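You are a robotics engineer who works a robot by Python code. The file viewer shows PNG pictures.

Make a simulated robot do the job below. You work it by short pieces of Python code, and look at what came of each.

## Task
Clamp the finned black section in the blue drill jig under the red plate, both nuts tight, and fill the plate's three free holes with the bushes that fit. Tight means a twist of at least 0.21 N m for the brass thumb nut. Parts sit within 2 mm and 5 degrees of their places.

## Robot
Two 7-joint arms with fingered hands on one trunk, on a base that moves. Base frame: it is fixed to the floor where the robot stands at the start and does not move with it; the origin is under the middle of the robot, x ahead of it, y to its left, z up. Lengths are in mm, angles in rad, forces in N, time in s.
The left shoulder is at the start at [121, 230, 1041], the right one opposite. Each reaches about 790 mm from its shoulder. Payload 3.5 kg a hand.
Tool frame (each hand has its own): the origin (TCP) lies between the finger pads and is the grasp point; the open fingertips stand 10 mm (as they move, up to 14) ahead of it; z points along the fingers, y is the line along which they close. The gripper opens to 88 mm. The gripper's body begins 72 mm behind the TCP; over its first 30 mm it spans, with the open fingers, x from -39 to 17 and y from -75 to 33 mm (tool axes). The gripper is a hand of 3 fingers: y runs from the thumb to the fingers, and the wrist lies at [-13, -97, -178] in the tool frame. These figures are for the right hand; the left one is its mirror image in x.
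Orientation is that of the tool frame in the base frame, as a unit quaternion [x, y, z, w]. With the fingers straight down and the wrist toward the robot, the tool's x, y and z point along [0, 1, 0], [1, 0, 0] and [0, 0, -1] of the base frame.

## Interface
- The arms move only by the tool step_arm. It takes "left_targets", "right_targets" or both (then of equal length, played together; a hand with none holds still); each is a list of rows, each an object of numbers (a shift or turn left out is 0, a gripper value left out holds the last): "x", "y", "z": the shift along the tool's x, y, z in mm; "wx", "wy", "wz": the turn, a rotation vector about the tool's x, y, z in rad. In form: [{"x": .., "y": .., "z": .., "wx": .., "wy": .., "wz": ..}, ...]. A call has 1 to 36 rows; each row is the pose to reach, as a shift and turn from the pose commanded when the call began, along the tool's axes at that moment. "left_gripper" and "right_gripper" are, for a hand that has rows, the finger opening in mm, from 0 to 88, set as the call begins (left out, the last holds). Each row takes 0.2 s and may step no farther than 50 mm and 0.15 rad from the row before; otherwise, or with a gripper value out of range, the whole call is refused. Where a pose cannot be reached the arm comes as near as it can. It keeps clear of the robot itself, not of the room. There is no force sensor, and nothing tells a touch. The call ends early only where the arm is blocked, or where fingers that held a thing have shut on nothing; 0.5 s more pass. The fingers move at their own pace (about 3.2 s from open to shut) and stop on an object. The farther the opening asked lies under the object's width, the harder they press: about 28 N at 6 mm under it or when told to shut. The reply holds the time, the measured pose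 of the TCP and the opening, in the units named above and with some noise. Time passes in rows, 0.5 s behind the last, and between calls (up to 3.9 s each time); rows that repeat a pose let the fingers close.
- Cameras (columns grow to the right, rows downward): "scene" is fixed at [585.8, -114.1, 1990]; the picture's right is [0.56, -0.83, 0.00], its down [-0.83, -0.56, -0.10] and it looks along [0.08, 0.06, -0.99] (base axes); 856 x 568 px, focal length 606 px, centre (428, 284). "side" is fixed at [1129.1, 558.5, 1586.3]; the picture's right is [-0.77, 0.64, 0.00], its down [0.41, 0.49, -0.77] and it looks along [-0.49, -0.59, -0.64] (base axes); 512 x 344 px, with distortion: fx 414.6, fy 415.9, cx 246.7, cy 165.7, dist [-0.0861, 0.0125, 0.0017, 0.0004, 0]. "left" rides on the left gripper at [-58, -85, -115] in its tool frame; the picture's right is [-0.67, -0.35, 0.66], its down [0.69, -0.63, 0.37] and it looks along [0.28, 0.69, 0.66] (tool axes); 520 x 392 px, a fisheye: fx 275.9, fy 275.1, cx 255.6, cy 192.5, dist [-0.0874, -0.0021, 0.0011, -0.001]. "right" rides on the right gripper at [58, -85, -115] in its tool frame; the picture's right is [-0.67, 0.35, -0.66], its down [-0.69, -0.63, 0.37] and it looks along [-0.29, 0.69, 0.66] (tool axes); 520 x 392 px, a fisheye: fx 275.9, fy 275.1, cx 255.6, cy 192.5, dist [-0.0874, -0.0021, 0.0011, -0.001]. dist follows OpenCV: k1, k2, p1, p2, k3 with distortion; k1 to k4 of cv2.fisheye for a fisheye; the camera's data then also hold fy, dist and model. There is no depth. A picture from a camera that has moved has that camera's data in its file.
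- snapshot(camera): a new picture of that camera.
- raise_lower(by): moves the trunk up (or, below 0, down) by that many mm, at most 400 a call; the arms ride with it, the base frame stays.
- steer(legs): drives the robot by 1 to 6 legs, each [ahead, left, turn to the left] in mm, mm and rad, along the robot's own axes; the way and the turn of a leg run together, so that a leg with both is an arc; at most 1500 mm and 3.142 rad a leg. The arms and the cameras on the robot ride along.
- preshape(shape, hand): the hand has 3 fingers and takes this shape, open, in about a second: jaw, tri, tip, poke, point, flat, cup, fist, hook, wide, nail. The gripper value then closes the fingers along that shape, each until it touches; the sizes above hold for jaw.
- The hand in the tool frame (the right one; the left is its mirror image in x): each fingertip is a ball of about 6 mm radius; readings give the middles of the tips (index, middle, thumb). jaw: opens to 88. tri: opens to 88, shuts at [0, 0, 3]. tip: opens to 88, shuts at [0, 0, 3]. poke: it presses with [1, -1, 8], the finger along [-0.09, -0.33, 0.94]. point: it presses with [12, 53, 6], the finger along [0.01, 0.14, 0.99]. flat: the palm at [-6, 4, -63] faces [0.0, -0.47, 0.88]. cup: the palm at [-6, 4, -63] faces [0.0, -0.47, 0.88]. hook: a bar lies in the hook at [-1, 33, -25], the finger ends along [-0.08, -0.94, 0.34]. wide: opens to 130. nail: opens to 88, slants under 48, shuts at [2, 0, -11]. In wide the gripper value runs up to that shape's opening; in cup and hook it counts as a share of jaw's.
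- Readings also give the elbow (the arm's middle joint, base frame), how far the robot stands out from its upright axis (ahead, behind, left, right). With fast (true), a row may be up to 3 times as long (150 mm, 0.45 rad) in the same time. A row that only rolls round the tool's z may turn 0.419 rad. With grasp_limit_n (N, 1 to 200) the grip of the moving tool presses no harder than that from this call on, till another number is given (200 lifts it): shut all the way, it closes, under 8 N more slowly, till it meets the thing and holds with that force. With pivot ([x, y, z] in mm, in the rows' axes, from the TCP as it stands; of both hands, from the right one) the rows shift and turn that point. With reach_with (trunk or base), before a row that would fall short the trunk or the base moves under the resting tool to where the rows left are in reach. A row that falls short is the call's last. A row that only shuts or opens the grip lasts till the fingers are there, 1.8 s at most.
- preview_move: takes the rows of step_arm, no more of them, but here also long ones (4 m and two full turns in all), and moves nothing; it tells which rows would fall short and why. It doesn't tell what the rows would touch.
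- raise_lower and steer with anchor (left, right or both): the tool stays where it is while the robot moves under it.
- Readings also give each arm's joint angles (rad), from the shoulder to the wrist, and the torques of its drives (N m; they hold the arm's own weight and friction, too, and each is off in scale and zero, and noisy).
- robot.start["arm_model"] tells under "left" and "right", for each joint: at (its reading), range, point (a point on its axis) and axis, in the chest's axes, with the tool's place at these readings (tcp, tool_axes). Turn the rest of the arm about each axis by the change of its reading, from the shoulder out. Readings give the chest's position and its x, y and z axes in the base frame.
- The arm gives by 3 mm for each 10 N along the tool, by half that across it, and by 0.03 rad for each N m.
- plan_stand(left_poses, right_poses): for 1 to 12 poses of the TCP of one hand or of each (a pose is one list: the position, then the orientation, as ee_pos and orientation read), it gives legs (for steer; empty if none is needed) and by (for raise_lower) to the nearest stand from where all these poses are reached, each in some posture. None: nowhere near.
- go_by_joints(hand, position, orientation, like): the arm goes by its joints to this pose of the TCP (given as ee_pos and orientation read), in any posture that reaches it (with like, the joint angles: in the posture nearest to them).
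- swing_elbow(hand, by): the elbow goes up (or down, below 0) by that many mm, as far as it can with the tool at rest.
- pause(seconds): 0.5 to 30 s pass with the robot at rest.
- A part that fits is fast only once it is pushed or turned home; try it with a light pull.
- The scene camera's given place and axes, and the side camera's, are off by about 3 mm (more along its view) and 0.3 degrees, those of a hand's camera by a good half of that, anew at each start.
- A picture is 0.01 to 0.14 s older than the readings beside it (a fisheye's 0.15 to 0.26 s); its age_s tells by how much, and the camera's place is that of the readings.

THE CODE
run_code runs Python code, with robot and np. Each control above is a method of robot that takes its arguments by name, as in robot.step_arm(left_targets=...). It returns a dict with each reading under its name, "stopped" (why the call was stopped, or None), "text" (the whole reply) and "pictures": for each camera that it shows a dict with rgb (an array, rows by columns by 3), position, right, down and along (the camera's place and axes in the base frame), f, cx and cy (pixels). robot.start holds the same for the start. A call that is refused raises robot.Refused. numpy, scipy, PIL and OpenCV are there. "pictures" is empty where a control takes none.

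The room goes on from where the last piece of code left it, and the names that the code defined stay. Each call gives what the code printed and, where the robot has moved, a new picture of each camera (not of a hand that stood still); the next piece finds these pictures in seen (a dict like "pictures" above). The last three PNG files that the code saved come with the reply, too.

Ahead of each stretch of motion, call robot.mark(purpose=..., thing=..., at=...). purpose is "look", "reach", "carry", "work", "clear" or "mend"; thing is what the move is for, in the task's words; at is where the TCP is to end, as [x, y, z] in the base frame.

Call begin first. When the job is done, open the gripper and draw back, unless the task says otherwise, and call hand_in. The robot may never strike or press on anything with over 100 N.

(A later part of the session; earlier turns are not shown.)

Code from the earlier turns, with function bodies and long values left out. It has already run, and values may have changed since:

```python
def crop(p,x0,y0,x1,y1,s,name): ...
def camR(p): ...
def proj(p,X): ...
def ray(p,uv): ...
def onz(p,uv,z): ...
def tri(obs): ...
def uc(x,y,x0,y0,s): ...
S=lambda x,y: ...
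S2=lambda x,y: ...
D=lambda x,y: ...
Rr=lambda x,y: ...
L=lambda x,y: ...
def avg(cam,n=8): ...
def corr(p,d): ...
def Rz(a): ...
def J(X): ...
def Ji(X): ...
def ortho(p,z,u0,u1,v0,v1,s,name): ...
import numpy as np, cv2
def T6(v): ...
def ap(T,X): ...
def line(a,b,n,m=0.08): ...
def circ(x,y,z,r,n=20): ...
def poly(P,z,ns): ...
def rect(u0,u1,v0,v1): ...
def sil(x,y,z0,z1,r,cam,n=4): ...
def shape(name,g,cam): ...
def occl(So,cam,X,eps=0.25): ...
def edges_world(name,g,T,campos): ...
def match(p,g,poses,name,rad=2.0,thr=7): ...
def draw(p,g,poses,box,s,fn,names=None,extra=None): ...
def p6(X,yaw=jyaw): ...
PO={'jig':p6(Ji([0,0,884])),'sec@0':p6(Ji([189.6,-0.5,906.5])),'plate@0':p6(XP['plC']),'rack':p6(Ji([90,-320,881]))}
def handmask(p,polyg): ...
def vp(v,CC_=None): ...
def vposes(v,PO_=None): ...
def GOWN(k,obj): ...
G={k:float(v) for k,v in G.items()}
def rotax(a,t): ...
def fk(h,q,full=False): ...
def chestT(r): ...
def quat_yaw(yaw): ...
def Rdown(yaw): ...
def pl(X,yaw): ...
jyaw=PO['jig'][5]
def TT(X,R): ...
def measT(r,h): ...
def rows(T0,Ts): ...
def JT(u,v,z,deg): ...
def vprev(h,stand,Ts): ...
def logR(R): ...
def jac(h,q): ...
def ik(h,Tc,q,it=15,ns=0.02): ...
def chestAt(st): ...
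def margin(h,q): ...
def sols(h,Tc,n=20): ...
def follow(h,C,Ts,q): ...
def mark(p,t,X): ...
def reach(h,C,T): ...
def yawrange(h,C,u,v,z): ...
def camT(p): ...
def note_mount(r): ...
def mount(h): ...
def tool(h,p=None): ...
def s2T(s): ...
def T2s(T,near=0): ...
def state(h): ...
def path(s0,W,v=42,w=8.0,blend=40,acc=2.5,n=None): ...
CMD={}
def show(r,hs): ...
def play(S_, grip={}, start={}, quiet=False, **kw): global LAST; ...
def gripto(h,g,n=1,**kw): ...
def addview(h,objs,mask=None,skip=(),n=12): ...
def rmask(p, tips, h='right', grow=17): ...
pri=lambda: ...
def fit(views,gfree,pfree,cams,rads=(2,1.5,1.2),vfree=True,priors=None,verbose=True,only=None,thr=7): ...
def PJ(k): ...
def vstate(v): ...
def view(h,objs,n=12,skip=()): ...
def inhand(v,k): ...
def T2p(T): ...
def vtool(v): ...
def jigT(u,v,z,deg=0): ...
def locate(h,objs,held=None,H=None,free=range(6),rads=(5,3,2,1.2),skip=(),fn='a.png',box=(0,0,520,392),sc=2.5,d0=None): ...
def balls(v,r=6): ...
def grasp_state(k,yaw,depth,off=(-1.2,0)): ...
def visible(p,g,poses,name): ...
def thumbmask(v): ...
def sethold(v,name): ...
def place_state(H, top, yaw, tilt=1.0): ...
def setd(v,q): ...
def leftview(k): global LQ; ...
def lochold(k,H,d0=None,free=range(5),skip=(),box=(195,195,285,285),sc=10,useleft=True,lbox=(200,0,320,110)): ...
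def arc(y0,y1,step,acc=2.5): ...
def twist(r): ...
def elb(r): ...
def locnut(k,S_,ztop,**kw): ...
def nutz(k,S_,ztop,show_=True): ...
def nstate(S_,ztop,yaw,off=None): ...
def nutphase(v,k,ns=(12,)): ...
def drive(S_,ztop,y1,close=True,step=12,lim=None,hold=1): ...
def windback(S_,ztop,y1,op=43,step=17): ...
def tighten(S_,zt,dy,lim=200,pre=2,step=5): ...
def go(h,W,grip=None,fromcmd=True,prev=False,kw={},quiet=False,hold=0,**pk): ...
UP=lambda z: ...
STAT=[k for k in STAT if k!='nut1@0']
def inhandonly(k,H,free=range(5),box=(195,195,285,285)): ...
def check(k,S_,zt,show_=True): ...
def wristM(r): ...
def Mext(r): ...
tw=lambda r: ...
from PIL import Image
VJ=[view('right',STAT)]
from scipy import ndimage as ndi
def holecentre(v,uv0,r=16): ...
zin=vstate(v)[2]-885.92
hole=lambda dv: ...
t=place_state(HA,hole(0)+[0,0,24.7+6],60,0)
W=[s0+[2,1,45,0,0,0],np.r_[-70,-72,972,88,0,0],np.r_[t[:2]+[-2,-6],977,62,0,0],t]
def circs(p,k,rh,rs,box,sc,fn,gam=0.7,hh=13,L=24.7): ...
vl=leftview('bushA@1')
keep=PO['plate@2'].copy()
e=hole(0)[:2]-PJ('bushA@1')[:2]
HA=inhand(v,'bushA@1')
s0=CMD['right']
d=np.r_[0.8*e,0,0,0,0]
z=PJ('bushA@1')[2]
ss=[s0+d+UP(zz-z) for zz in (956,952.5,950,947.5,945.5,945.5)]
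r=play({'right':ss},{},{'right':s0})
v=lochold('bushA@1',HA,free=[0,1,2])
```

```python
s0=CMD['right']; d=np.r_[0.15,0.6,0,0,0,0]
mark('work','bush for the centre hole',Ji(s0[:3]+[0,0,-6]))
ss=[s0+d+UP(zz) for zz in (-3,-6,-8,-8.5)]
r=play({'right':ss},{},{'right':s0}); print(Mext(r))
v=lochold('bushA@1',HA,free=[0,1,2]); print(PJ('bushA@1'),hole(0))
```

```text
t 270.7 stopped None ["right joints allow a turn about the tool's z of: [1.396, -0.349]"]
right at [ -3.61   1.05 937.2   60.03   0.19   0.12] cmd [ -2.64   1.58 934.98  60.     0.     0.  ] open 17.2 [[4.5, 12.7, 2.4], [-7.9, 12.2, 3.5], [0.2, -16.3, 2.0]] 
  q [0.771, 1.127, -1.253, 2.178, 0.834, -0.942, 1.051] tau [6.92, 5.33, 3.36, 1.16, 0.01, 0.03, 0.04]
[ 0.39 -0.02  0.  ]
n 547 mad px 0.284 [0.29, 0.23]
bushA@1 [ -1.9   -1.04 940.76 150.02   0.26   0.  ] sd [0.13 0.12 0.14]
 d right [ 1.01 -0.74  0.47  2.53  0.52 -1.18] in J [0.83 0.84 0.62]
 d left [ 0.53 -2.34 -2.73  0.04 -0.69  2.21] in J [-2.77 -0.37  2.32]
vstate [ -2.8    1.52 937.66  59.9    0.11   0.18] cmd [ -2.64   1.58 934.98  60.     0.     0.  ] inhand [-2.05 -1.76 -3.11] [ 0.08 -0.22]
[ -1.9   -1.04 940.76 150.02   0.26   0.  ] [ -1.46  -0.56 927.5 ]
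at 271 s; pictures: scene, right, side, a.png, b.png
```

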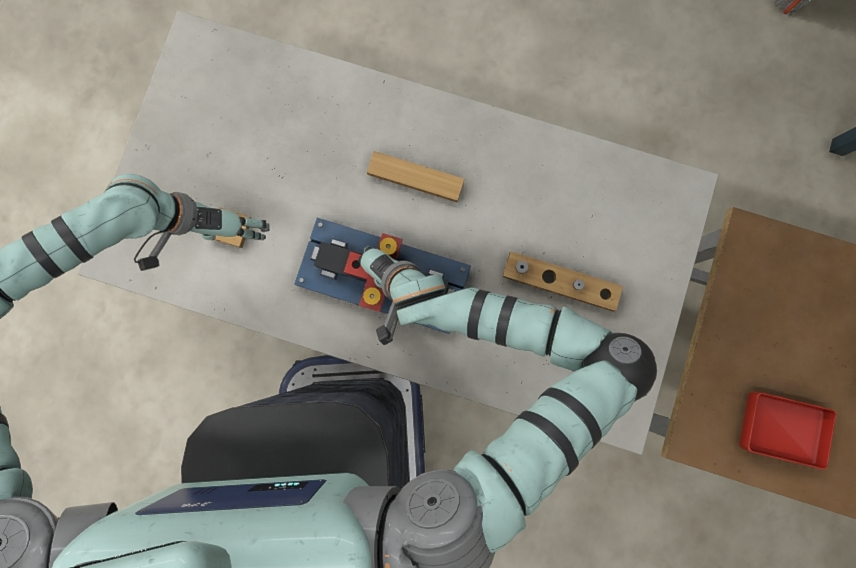

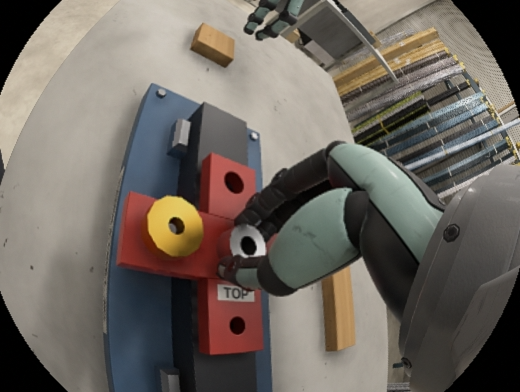

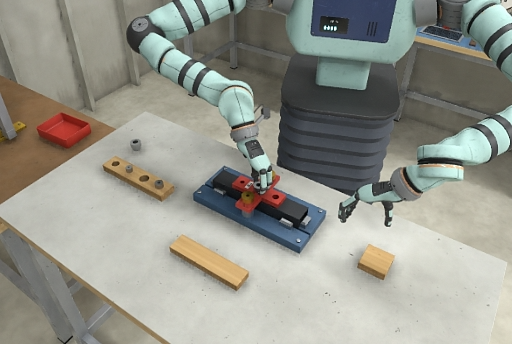

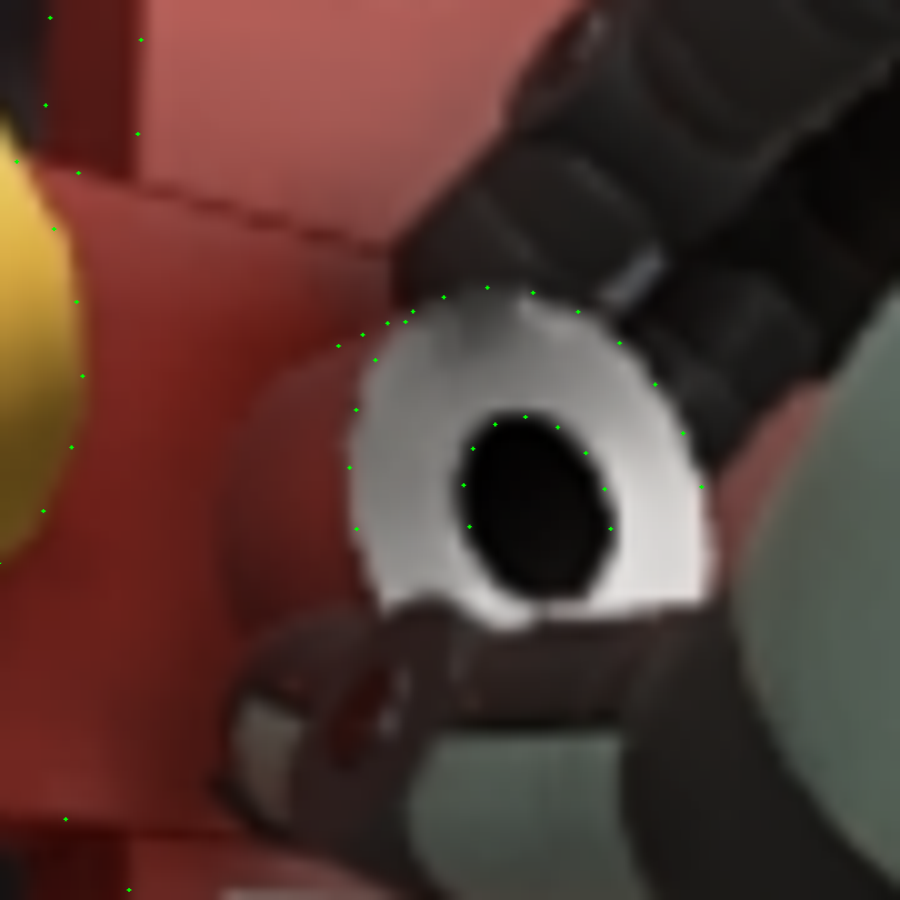

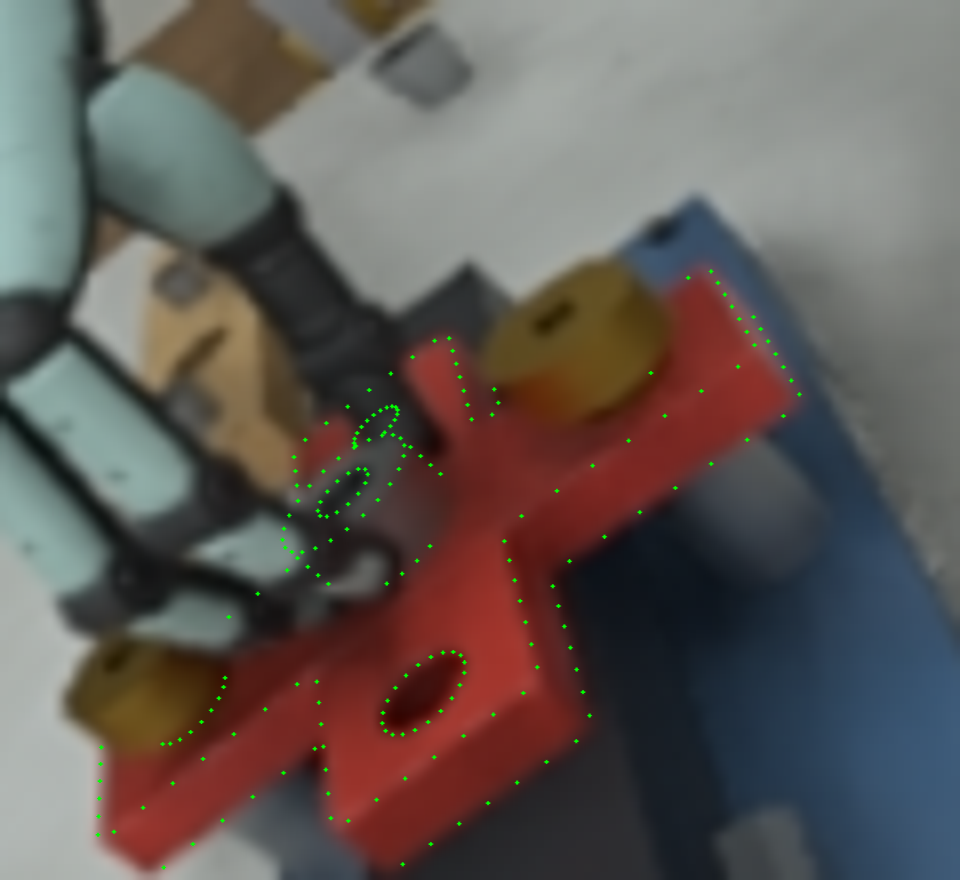

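```python
s0=CMD['right']
PO['bushA@2']=p6(Ji(hole(0)+[0,0,13.1]))
g=grasp_state('bushB@0',28,2.2,(-2,-1.0))
mark('clear','bush for the centre hole',Ji(s0[:3]+[0,0,30]))
pre=[s0+UP(1),s0+UP(2),s0+UP(5),s0+UP(14)]
W=[s0+UP(40),np.r_[30,-90,972,48,0,0],np.r_[g[:2]+[-2,6],945,28,0,0],g+UP(15)]
ss=pre+list(path(pre[-1],W,blend=30)); ss.append(ss[-1]); print(np.round(ss,0))
t=robot.preview_move(right_targets=rows(s2T(s0),[s2T(s) for s in ss]))['text']; print(t)
if t.startswith('every'):
    mark('reach','bush for the left hole',Ji(g[:3]))
    r=play({'right':ss},{'right':35},{'right':s0})
    STAT.append('bushA@2')
    v=locate('right',STAT)
    print(inhand(v,'bushB@0')[:3,3])
    draw(vp(v),G,vposes(v),(185,195,285,295),9,'b.png')
```

```text
[[  -3.    2.  936.   60.    0.    0.]
 [  -3.    2.  937.   60.    0.    0.]
 [  -3.    2.  940.   60.    0.    0.]
 [  -3.    2.  949.   60.    0.    0.]
 [  -2.    1.  965.   60.    0.    0.]
 [   8.  -27.  974.   56.    0.    0.]
 [  21.  -65.  973.   51.    0.    0.]
 [  36. -104.  969.   46.    0.    0.]
 [  50. -141.  962.   41.    0.    0.]
 [  65. -178.  955.   35.    0.    0.]
 [  80. -216.  947.   30.    0.    0.]
 [  87. -234.  923.   28.    0.    0.]
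 [  88. -237.  907.   28.    0.    0.]
 [  88. -237.  907.   28.    0.    0.]]
every row is in reach
right fingertips at the last pose, as now bent (base frame): [[805.0, -159.0, 903.0], [815.0, -169.0, 902.0], [787.0, -183.0, 904.0]]
t 273.9 stopped None ["right joints allow a turn about the tool's z of: [1.571, -0.175]"]
right at [  89.99 -236.61  907.06   28.04    0.1     0.04] cmd [  88.28 -236.9   907.35   28.      0.      0.  ] open 32.7 [[5.5, 23.8, 4.1], [-8.7, 22.1, 3.7], [0.8, -24.2, 2.9]] 
  q [0.414, 1.567, -1.108, 1.957, 0.597, -0.473, 1.262] tau [5.81, 9.87, 4.52, 0.31, -0.07, 0.12, 0.01]
n 146 mad px 0.179 [0.18]
 d right [ 1.65  0.38 -0.63 -4.19  2.08 -1.87] in J [ 0.47 -1.1   1.35]
vstate [  90.45 -236.96  908.34   28.17    0.36    0.05] cmd [  88.28 -236.9   907.35   28.      0.      0.  ]
[-1.   -2.93 13.77]
at 274 s; pictures: scene, right, side, a.png, b.png
```

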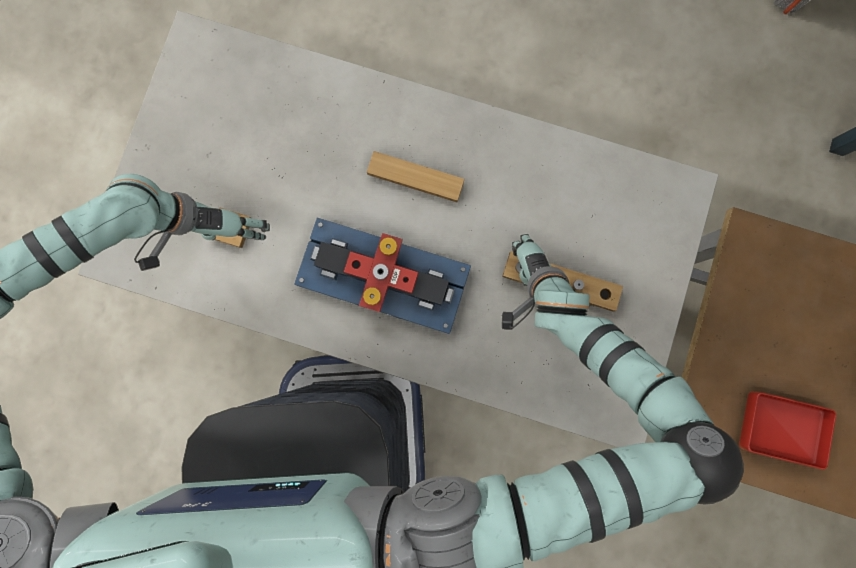

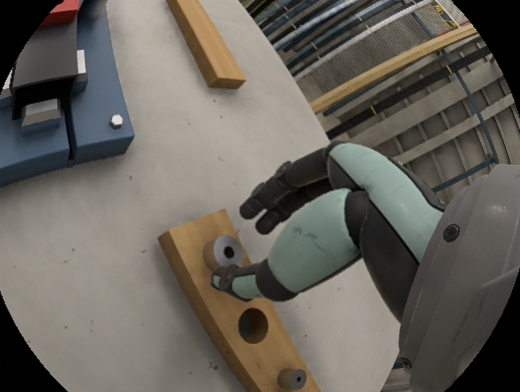

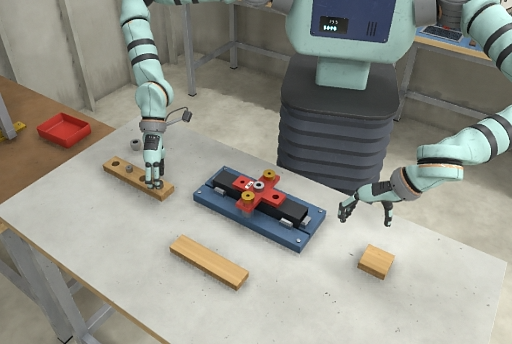

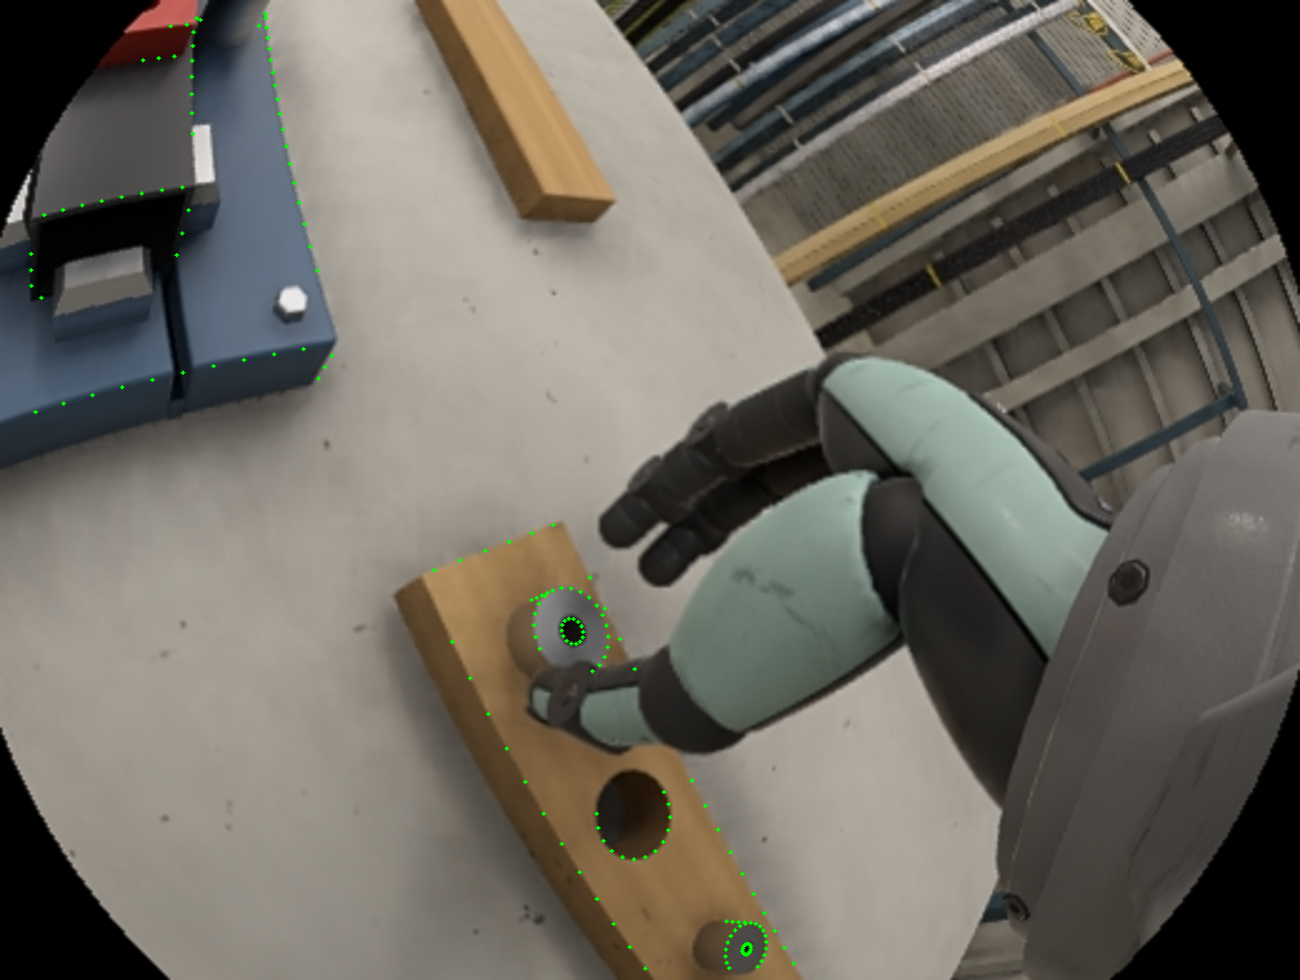

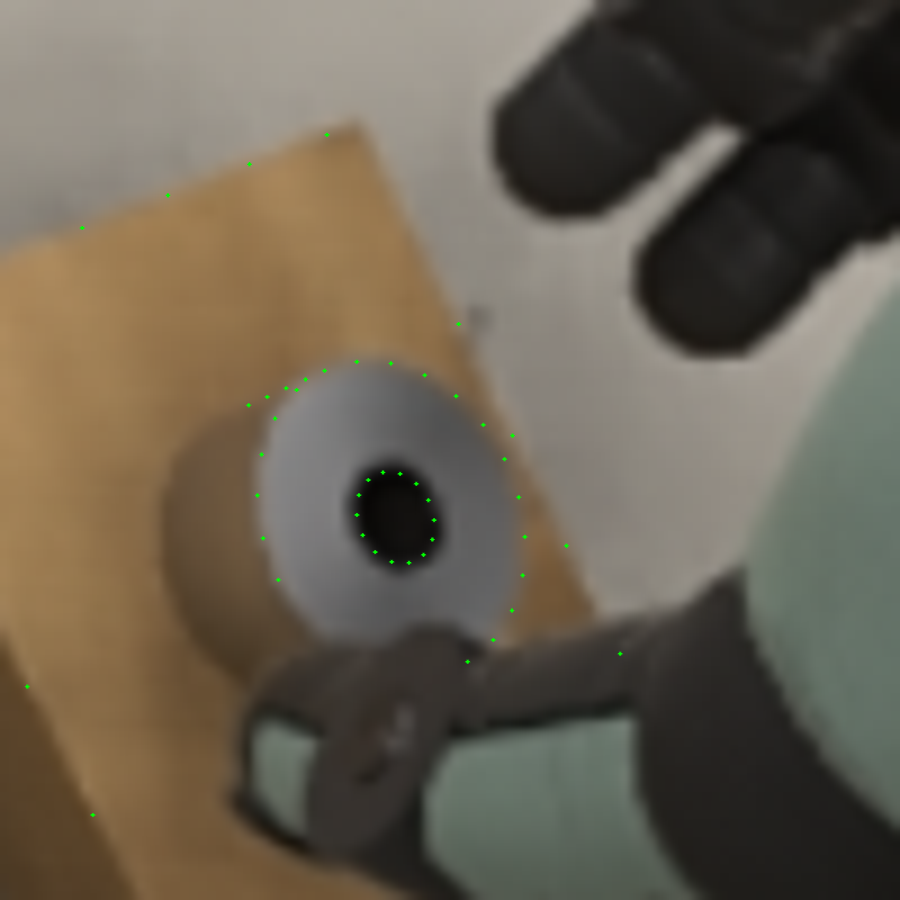

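```python
s0=CMD['right']; gg=grasp_state('bushB@0',28,2.2,(-1.8,-1.3)); e=gg[:3]-vstate(v)[:3]; print(e)
d=np.r_[0.85*e[:2],0,0,0,0]
r=play({'right':[s0+d+UP(e[2]*.3),s0+d+UP(e[2]*.8),s0+d+UP(e[2])]},{},{'right':s0})
r=gripto('right',0,grasp_limit_n=9)
STAT.remove('bushB@0')
v=locate('right',STAT,fn=None); zin=vstate(v)[2]-894.55; print(zin)
HB=inhandonly('bushB@1',TT([-1.8,-1.3,zin],np.diag([1,-1,-1.])),free=[0,1]); print(Mext(r))
```

```text
[ -1.82   0.02 -15.99]
t 274.8 stopped None ["right joints allow a turn about the tool's z of: [1.571, -0.349]"]
right at [  88.15 -235.57  891.6    28.06    0.1    -0.04] cmd [  86.73 -236.88  891.37   28.      0.      0.  ] open 32.7 [[5.5, 23.8, 4.1], [-8.9, 22.7, 3.2], [0.8, -24.2, 2.9]] 
  q [0.379, 1.52, -1.094, 1.92, 0.545, -0.469, 1.276] tau [4.05, 8.8, 3.06, 0.38, 0.1, 0.08, 0.02]
t 276.4 stopped None ["right joints allow a turn about the tool's z of: [1.571, -0.349]"]
right at [  87.76 -235.    891.88   28.06    0.12   -0.03] cmd [  86.73 -236.88  891.37   28.      0.      0.  ] open 9.8 [[5.5, 9.4, 3.8], [-8.9, 12.6, 3.8], [0.7, -15.5, 1.8]] 
  q [0.379, 1.52, -1.094, 1.92, 0.546, -0.469, 1.276] tau [4.63, 9.55, 3.04, -0.12, -0.03, -0.17, -0.04]
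n 101 mad px 0.14 [0.14]
 d right [ 0.17  0.77  0.02 -4.37  4.44 -2.95] in J [-0.06 -0.77 -0.18]
vstate [  87.46 -234.82  891.4    28.2     0.46    0.11] cmd [  86.73 -236.88  891.37   28.      0.      0.  ]
-3.1529543801046884
inhand [-4.53 -1.39 -3.16] [-0. -0.]
[ 0.58 -0.19  0.03]
at 276 s; pictures: scene, right, side, a.png
```

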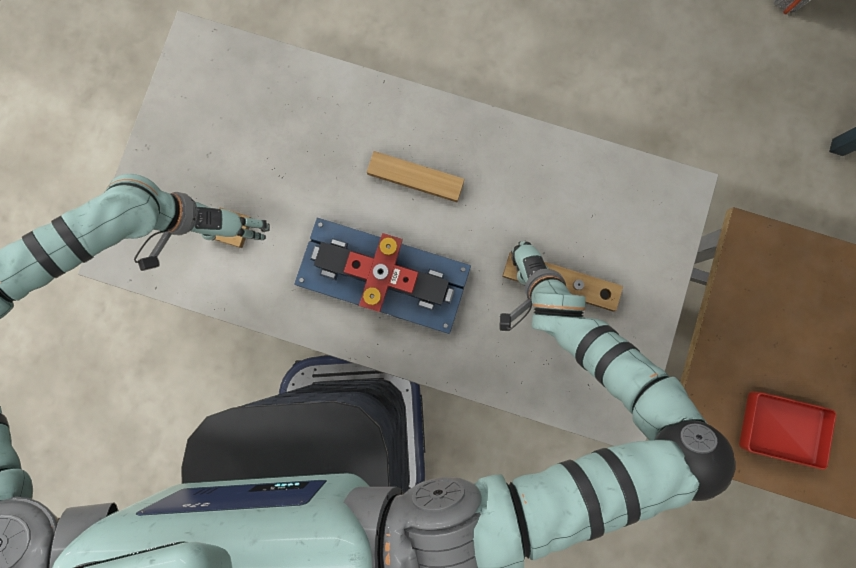

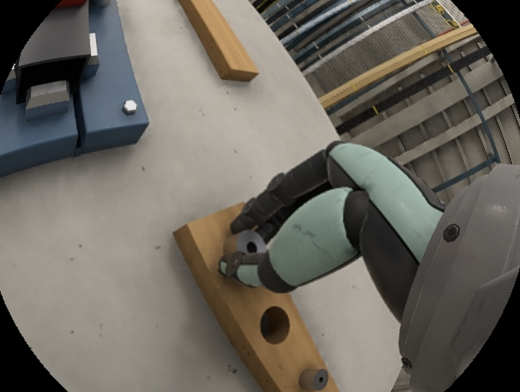

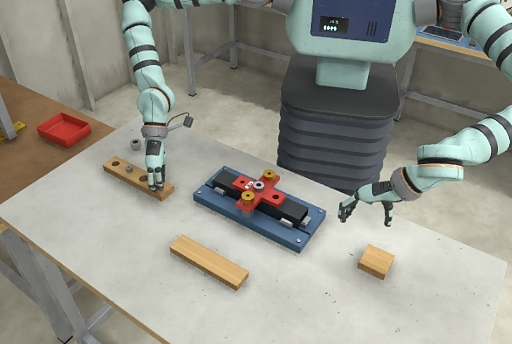

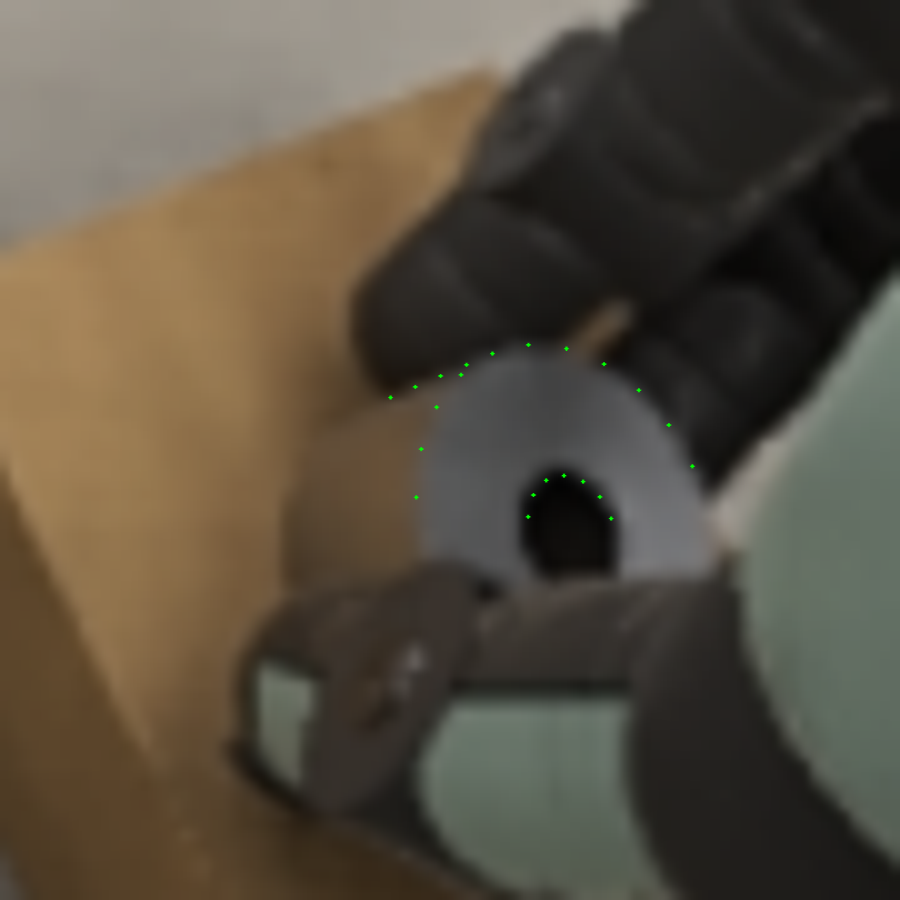

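```python
s0=CMD['right']; ey=np.array([np.cos(np.radians(28)),np.sin(np.radians(28))]); ex=np.array([-ey[1],ey[0]])
d=np.r_[-2.7*ex,0.6,0,0,0]
mark('mend','bush for the left hole',Ji((s0+d)[:3]))
r=play({'right':[s0+d*.3,s0+d,s0+d]},{'right':27},{'right':s0})
v=locate('right',STAT+['bushB@0'],fn=None); h=inhand(v,'bushB@0')[:3,3]; print(h)
if -2.9<h[0]<-0.4:
    r=gripto('right',0,grasp_limit_n=9)
    v=locate('right',STAT,fn=None); zin=vstate(v)[2]-894.55; print(zin)
    HB=inhandonly('bushB@1',TT([-1.8,-1.3,zin],np.diag([1,-1,-1.])),free=[0,1]); print(Mext(r))
```

```text
t 278.3 stopped None ["right joints allow a turn about the tool's z of: [1.571, -0.175]"]
right at [  88.4  -238.89  891.21   28.12    0.12    0.07] cmd [  88.   -239.27  891.97   28.      0.      0.  ] open 26.0 [[4.8, 19.0, 4.2], [-9.2, 20.1, 4.5], [0.4, -20.8, 2.7]] 
  q [0.38, 1.527, -1.098, 1.915, 0.552, -0.459, 1.267] tau [5.6, 10.22, 4.45, 0.36, -0.15, 0.16, 0.03]
n 123 mad px 0.187 [0.19]
 d right [-1.25 -0.76  1.04  1.37 -6.95 -0.63] in J [ 0.17  1.3  -1.22]
vstate [  89.18 -238.21  890.58   27.9     0.     -0.26] cmd [  88.   -239.27  891.97   28.      0.      0.  ]
[-0.43 -1.16 -3.98]
t 279.8 stopped None ["right joints allow a turn about the tool's z of: [1.571, -0.175]"]
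right at [  88.33 -237.74  891.36   28.09    0.21    0.14] cmd [  88.   -239.27  891.97   28.      0.      0.  ] open 11.9 [[5.5, 11.3, 4.1], [-8.7, 13.3, 4.5], [0.0, -14.8, 2.5]] 
  q [0.38, 1.525, -1.098, 1.915, 0.552, -0.459, 1.267] tau [4.41, 10.02, 3.96, -0.16, -0.17, -0.03, 0.01]
n 99 mad px 0.141 [0.14]
 d right [ 0.42  0.37  0.22 -2.19  2.92 -1.35] in J [ 0.34 -0.5  -0.01]
vstate [  88.48 -237.72  891.14   28.18    0.38    0.24] cmd [  88.   -239.27  891.97   28.      0.      0.  ]
-3.4126766998327867
inhand [-2.43 -0.17 -3.42] [-0.  0.]
[ 0.07 -0.18  0.08]
at 280 s; pictures: scene, side, a.png
```

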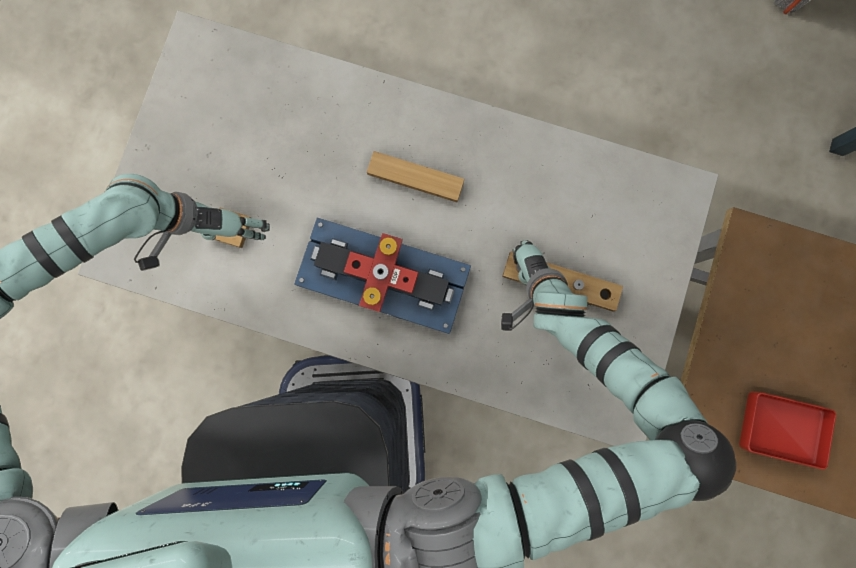

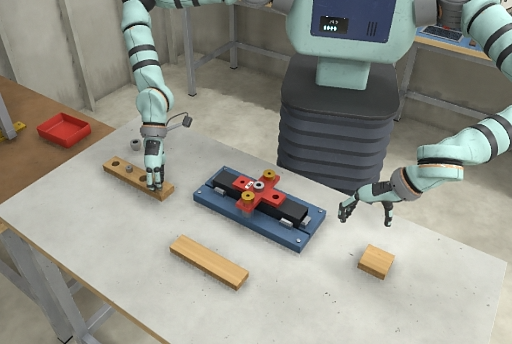

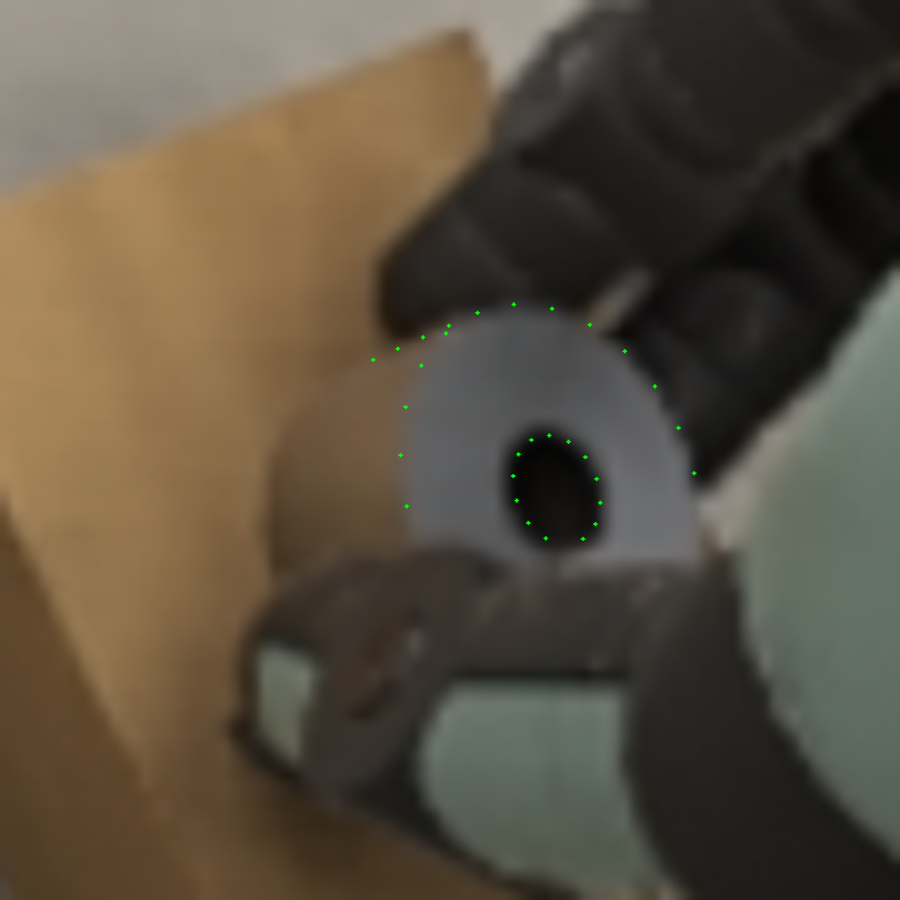

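```python
t=place_state(HB,hole(46)+[0,0,24.7+5],30,0)
s0=CMD['right']; b=s0+[0,0.8,0,0,0,0]
pre=[b+UP(4),b+UP(11),b+UP(21)]
W=[b+[-3,8,68,0,0,0],np.r_[30,-70,982,30,0,0],np.r_[t[:2]+[0,-3],982,30,0,0],t]
ss=pre+list(path(pre[-1],W,blend=30)); ss.append(ss[-1]); print(np.round(ss,0))
tx=robot.preview_move(right_targets=rows(s2T(s0),[s2T(s) for s in ss]))['text']; print(tx)
if tx.startswith('every'):
    mark('carry','bush for the left hole',Ji(t[:3]-[0,0,17]))
    r=play({'right':ss},{},{'right':s0})
    v=lochold('bushB@1',HB,free=[0,1,2]); print(PJ('bushB@1'),hole(46))
    vl=leftview('bushB@1')
    circs(vp(v),'bushB@1',10.9,7.5,(198,210,273,280),10,'a.png',L=22.5); circs(vp(vl),'bushB@1',10.9,7.5,(215,50,265,97),15,'b.png',L=22.5)
    keep=PO['bushB@1'].copy(); fit([v,vl],[],{'bushB@1':range(5)},[],rads=(1.5,1.2),thr=4); PO['bushB@1']=keep
```

```text
[[  88. -238.  896.   28.    0.    0.]
 [  88. -238.  903.   28.    0.    0.]
 [  88. -238.  913.   28.    0.    0.]
 [  87. -236.  928.   28.    0.    0.]
 [  83. -225.  955.   28.    0.    0.]
 [  72. -191.  965.   28.    0.    0.]
 [  60. -156.  970.   29.    0.    0.]
 [  47. -121.  975.   29.    0.    0.]
 [  35.  -86.  980.   30.    0.    0.]
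 [  24.  -50.  982.   30.    0.    0.]
 [  14.  -14.  982.   30.    0.    0.]
 [   4.   22.  982.   30.    0.    0.]
 [  -3.   46.  969.   30.    0.    0.]
 [  -3.   48.  954.   30.    0.   -0.]
 [  -3.   48.  954.   30.    0.   -0.]]
every row is in reach
right fingertips at the last pose, as now bent (base frame): [[636.0, 87.0, 948.0], [648.0, 78.0, 948.0], [621.0, 65.0, 949.0]]
t 283.1 stopped None ["right joints allow a turn about the tool's z of: [0.698, -1.047]"]
right at [ -2.78  47.14 953.06  29.96   0.25   0.14] cmd [ -2.8   47.63 953.67  30.     0.    -0.  ] open 12.2 [[5.5, 11.3, 4.1], [-9.1, 11.5, 2.6], [0.0, -14.8, 2.5]] 
  q [0.812, 0.853, -1.218, 2.19, 0.869, -1.644, 1.857] tau [8.82, 4.33, 5.2, 2.35, -0.43, 0.09, 0.0]
n 518 mad px 0.216 [0.21, 0.24]
bushB@1 [ -1.13  46.38 956.66 119.96   0.17   0.15] sd [0.19 0.11 0.18]
 d right [-0.07 -2.25 -1.32  0.76 -0.49  0.83] in J [-0.57  1.94  1.66]
 d left [ 1.58 -0.79 -0.92 -3.89  2.27  0.59] in J [-1.98  0.01 -0.13]
vstate [ -3.32  48.92 954.76  29.96   0.18   0.13] cmd [ -2.8   47.63 953.67  30.     0.    -0.  ] inhand [-3.29  0.63 -1.92] [0.   0.03]
[ -1.13  46.38 956.66 119.96   0.17   0.15] [ -1.74  45.44 927.39]
n 526 mad px 0.211 [0.21, 0.25]
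bushB@1 [ -1.36  46.33 956.81 119.96   0.85  -0.04] sd [0.19 0.12 0.18 1.04 0.71]
 d right [-0.09 -2.29 -1.31  0.99 -0.56  0.92] in J [-0.57  1.98  1.65]
 d left [ 1.35 -0.82 -1.19 -3.47  1.52  0.77] in J [-1.96  0.11  0.21]
at 283 s; pictures: scene, right, side, a.png, b.png
```

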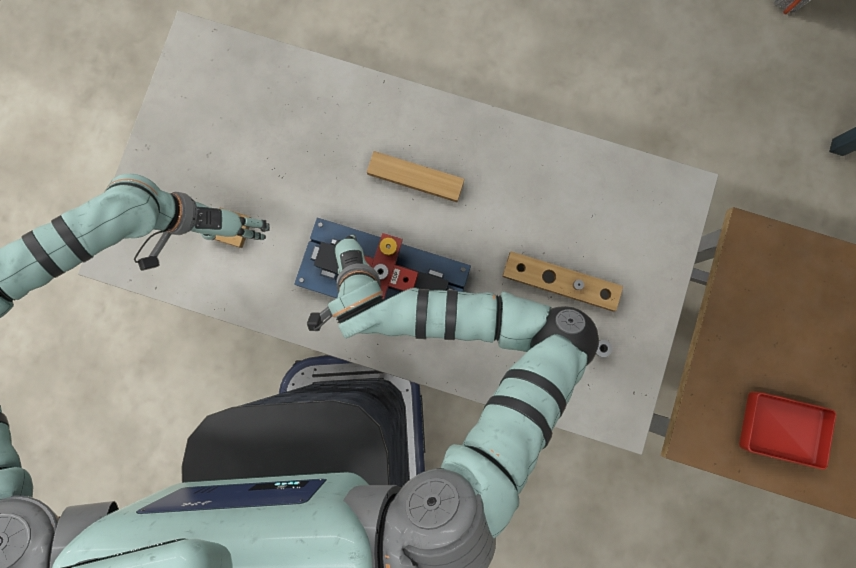

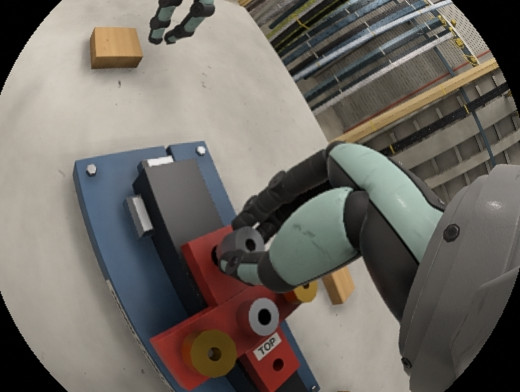

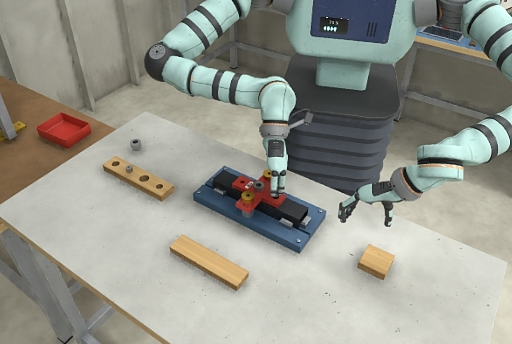

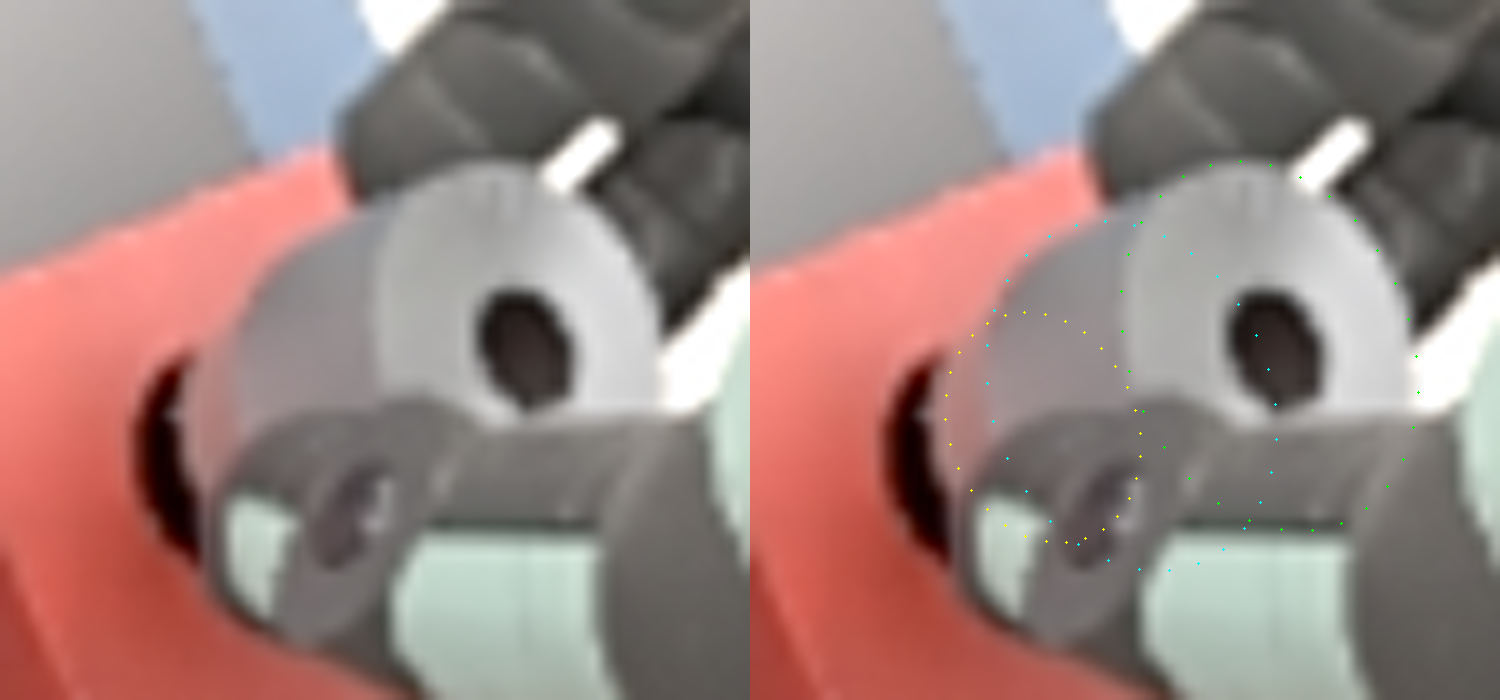

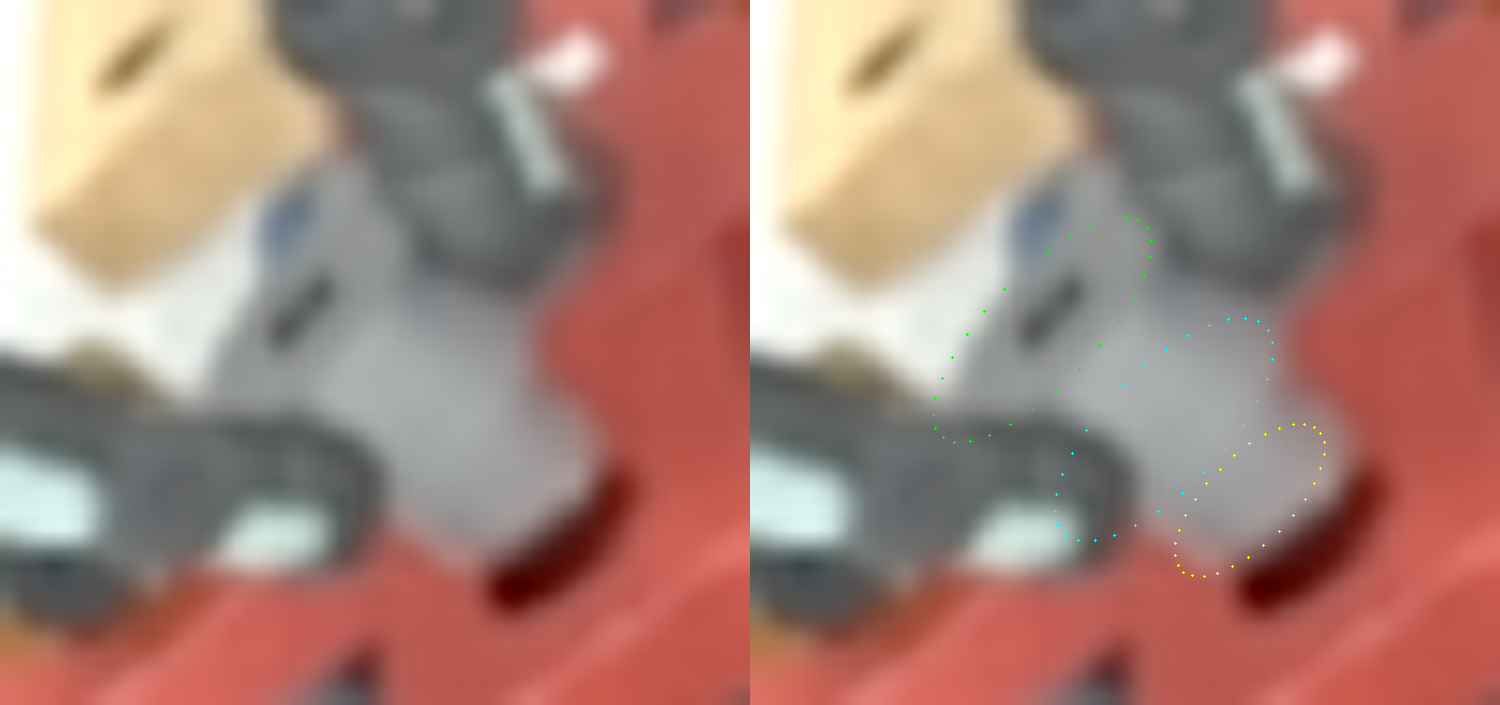

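```python
from scipy.ndimage import gaussian_filter1d
def shank(p,k,rs,zs=(-16,-17.5,-19,-20.5,-22)):
    T=T6(PO[k]); out=[]
    for z in zs:
        c=T[:3,3]+[0,0,z]; s=np.cross(p['position']-c,[0,0,1]); s/=np.linalg.norm(s)
        tt=np.arange(-rs-4,rs+4.01,.1); uv=proj(p,c+tt[:,None]*s).astype(np.float32)
        pr=cv2.remap(p['img'].astype(np.float32),uv[None,:,0],uv[None,:,1],cv2.INTER_CUBIC)[0]
        g_=np.linalg.norm(gaussian_filter1d(pr,5,axis=0,order=1,mode='nearest'),axis=1)
        a=(np.abs(tt+rs)<3); b=(np.abs(tt-rs)<3); e1=tt[a][g_[a].argmax()]; e2=tt[b][g_[b].argmax()]
        out.append((z,e1,e2,(e1+e2)/2,e2-e1,g_[a].max()*10,g_[b].max()*10))
    print('side dir in J',s@Rz(jyaw)); print(np.array(out))
fit([v,vl],[],{'bushB@1':[0,1,2]},[],rads=(1.5,1.2),thr=4)
shank(vp(vl),'bushB@1',7.5)
draw(vp(vl),G,vposes(vl),(215,40,305,110),12,'a.png',names=['bushB','plate'])
draw(vp(v),G,vposes(v),(170,200,300,340),7,'b.png')
# hole centroid on top
for w_ in (vl,v):
    p=vp(w_); uv0=proj(p,PO['bushB@1'][:3])[0]; x0,y0=np.round(uv0).astype(int); r_=3 if w_ is vl else 6
    sub=p['img'].mean(2)[y0-r_:y0+r_+1,x0-r_:x0+r_+1]; wt=np.clip(np.percentile(sub,60)-sub,0,None); c=np.array(ndi.center_of_mass(wt))[::-1]+[x0-r_,y0-r_]; print(uv0,c,J(onz(p,c,PO['bushB@1'][2])))
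```

```text
n 525 mad px 0.21 [0.2, 0.25]
bushB@1 [ -1.34  46.39 956.86 119.96   0.17   0.15] sd [0.18 0.1  0.18]
 d right [-0.09 -2.3  -1.31  1.03 -0.53  0.88] in J [-0.56  1.99  1.66]
 d left [ 1.42 -0.8  -1.12 -3.59  1.79  0.75] in J [-1.97  0.09  0.1 ]
side dir in J [0.94 0.35 0.  ]
[[-16.    -9.8    5.9   -1.95  15.7   17.05  24.07]
 [-17.5   -8.7    6.6   -1.05  15.3   14.51  22.96]
 [-19.    -8.9    6.8   -1.05  15.7   14.38  19.11]
 [-20.5   -9.     7.    -1.    16.    15.16  18.99]
 [-22.    -9.1    7.    -1.05  16.1   15.91  16.94]]
[233.94  71.1 ] [234.58  70.34] [ -2.32  45.82 956.86]
[250.06 244.02] [249.89 244.19] [ -1.53  46.35 956.86]
at 283 s; pictures: a.png, b.png
```

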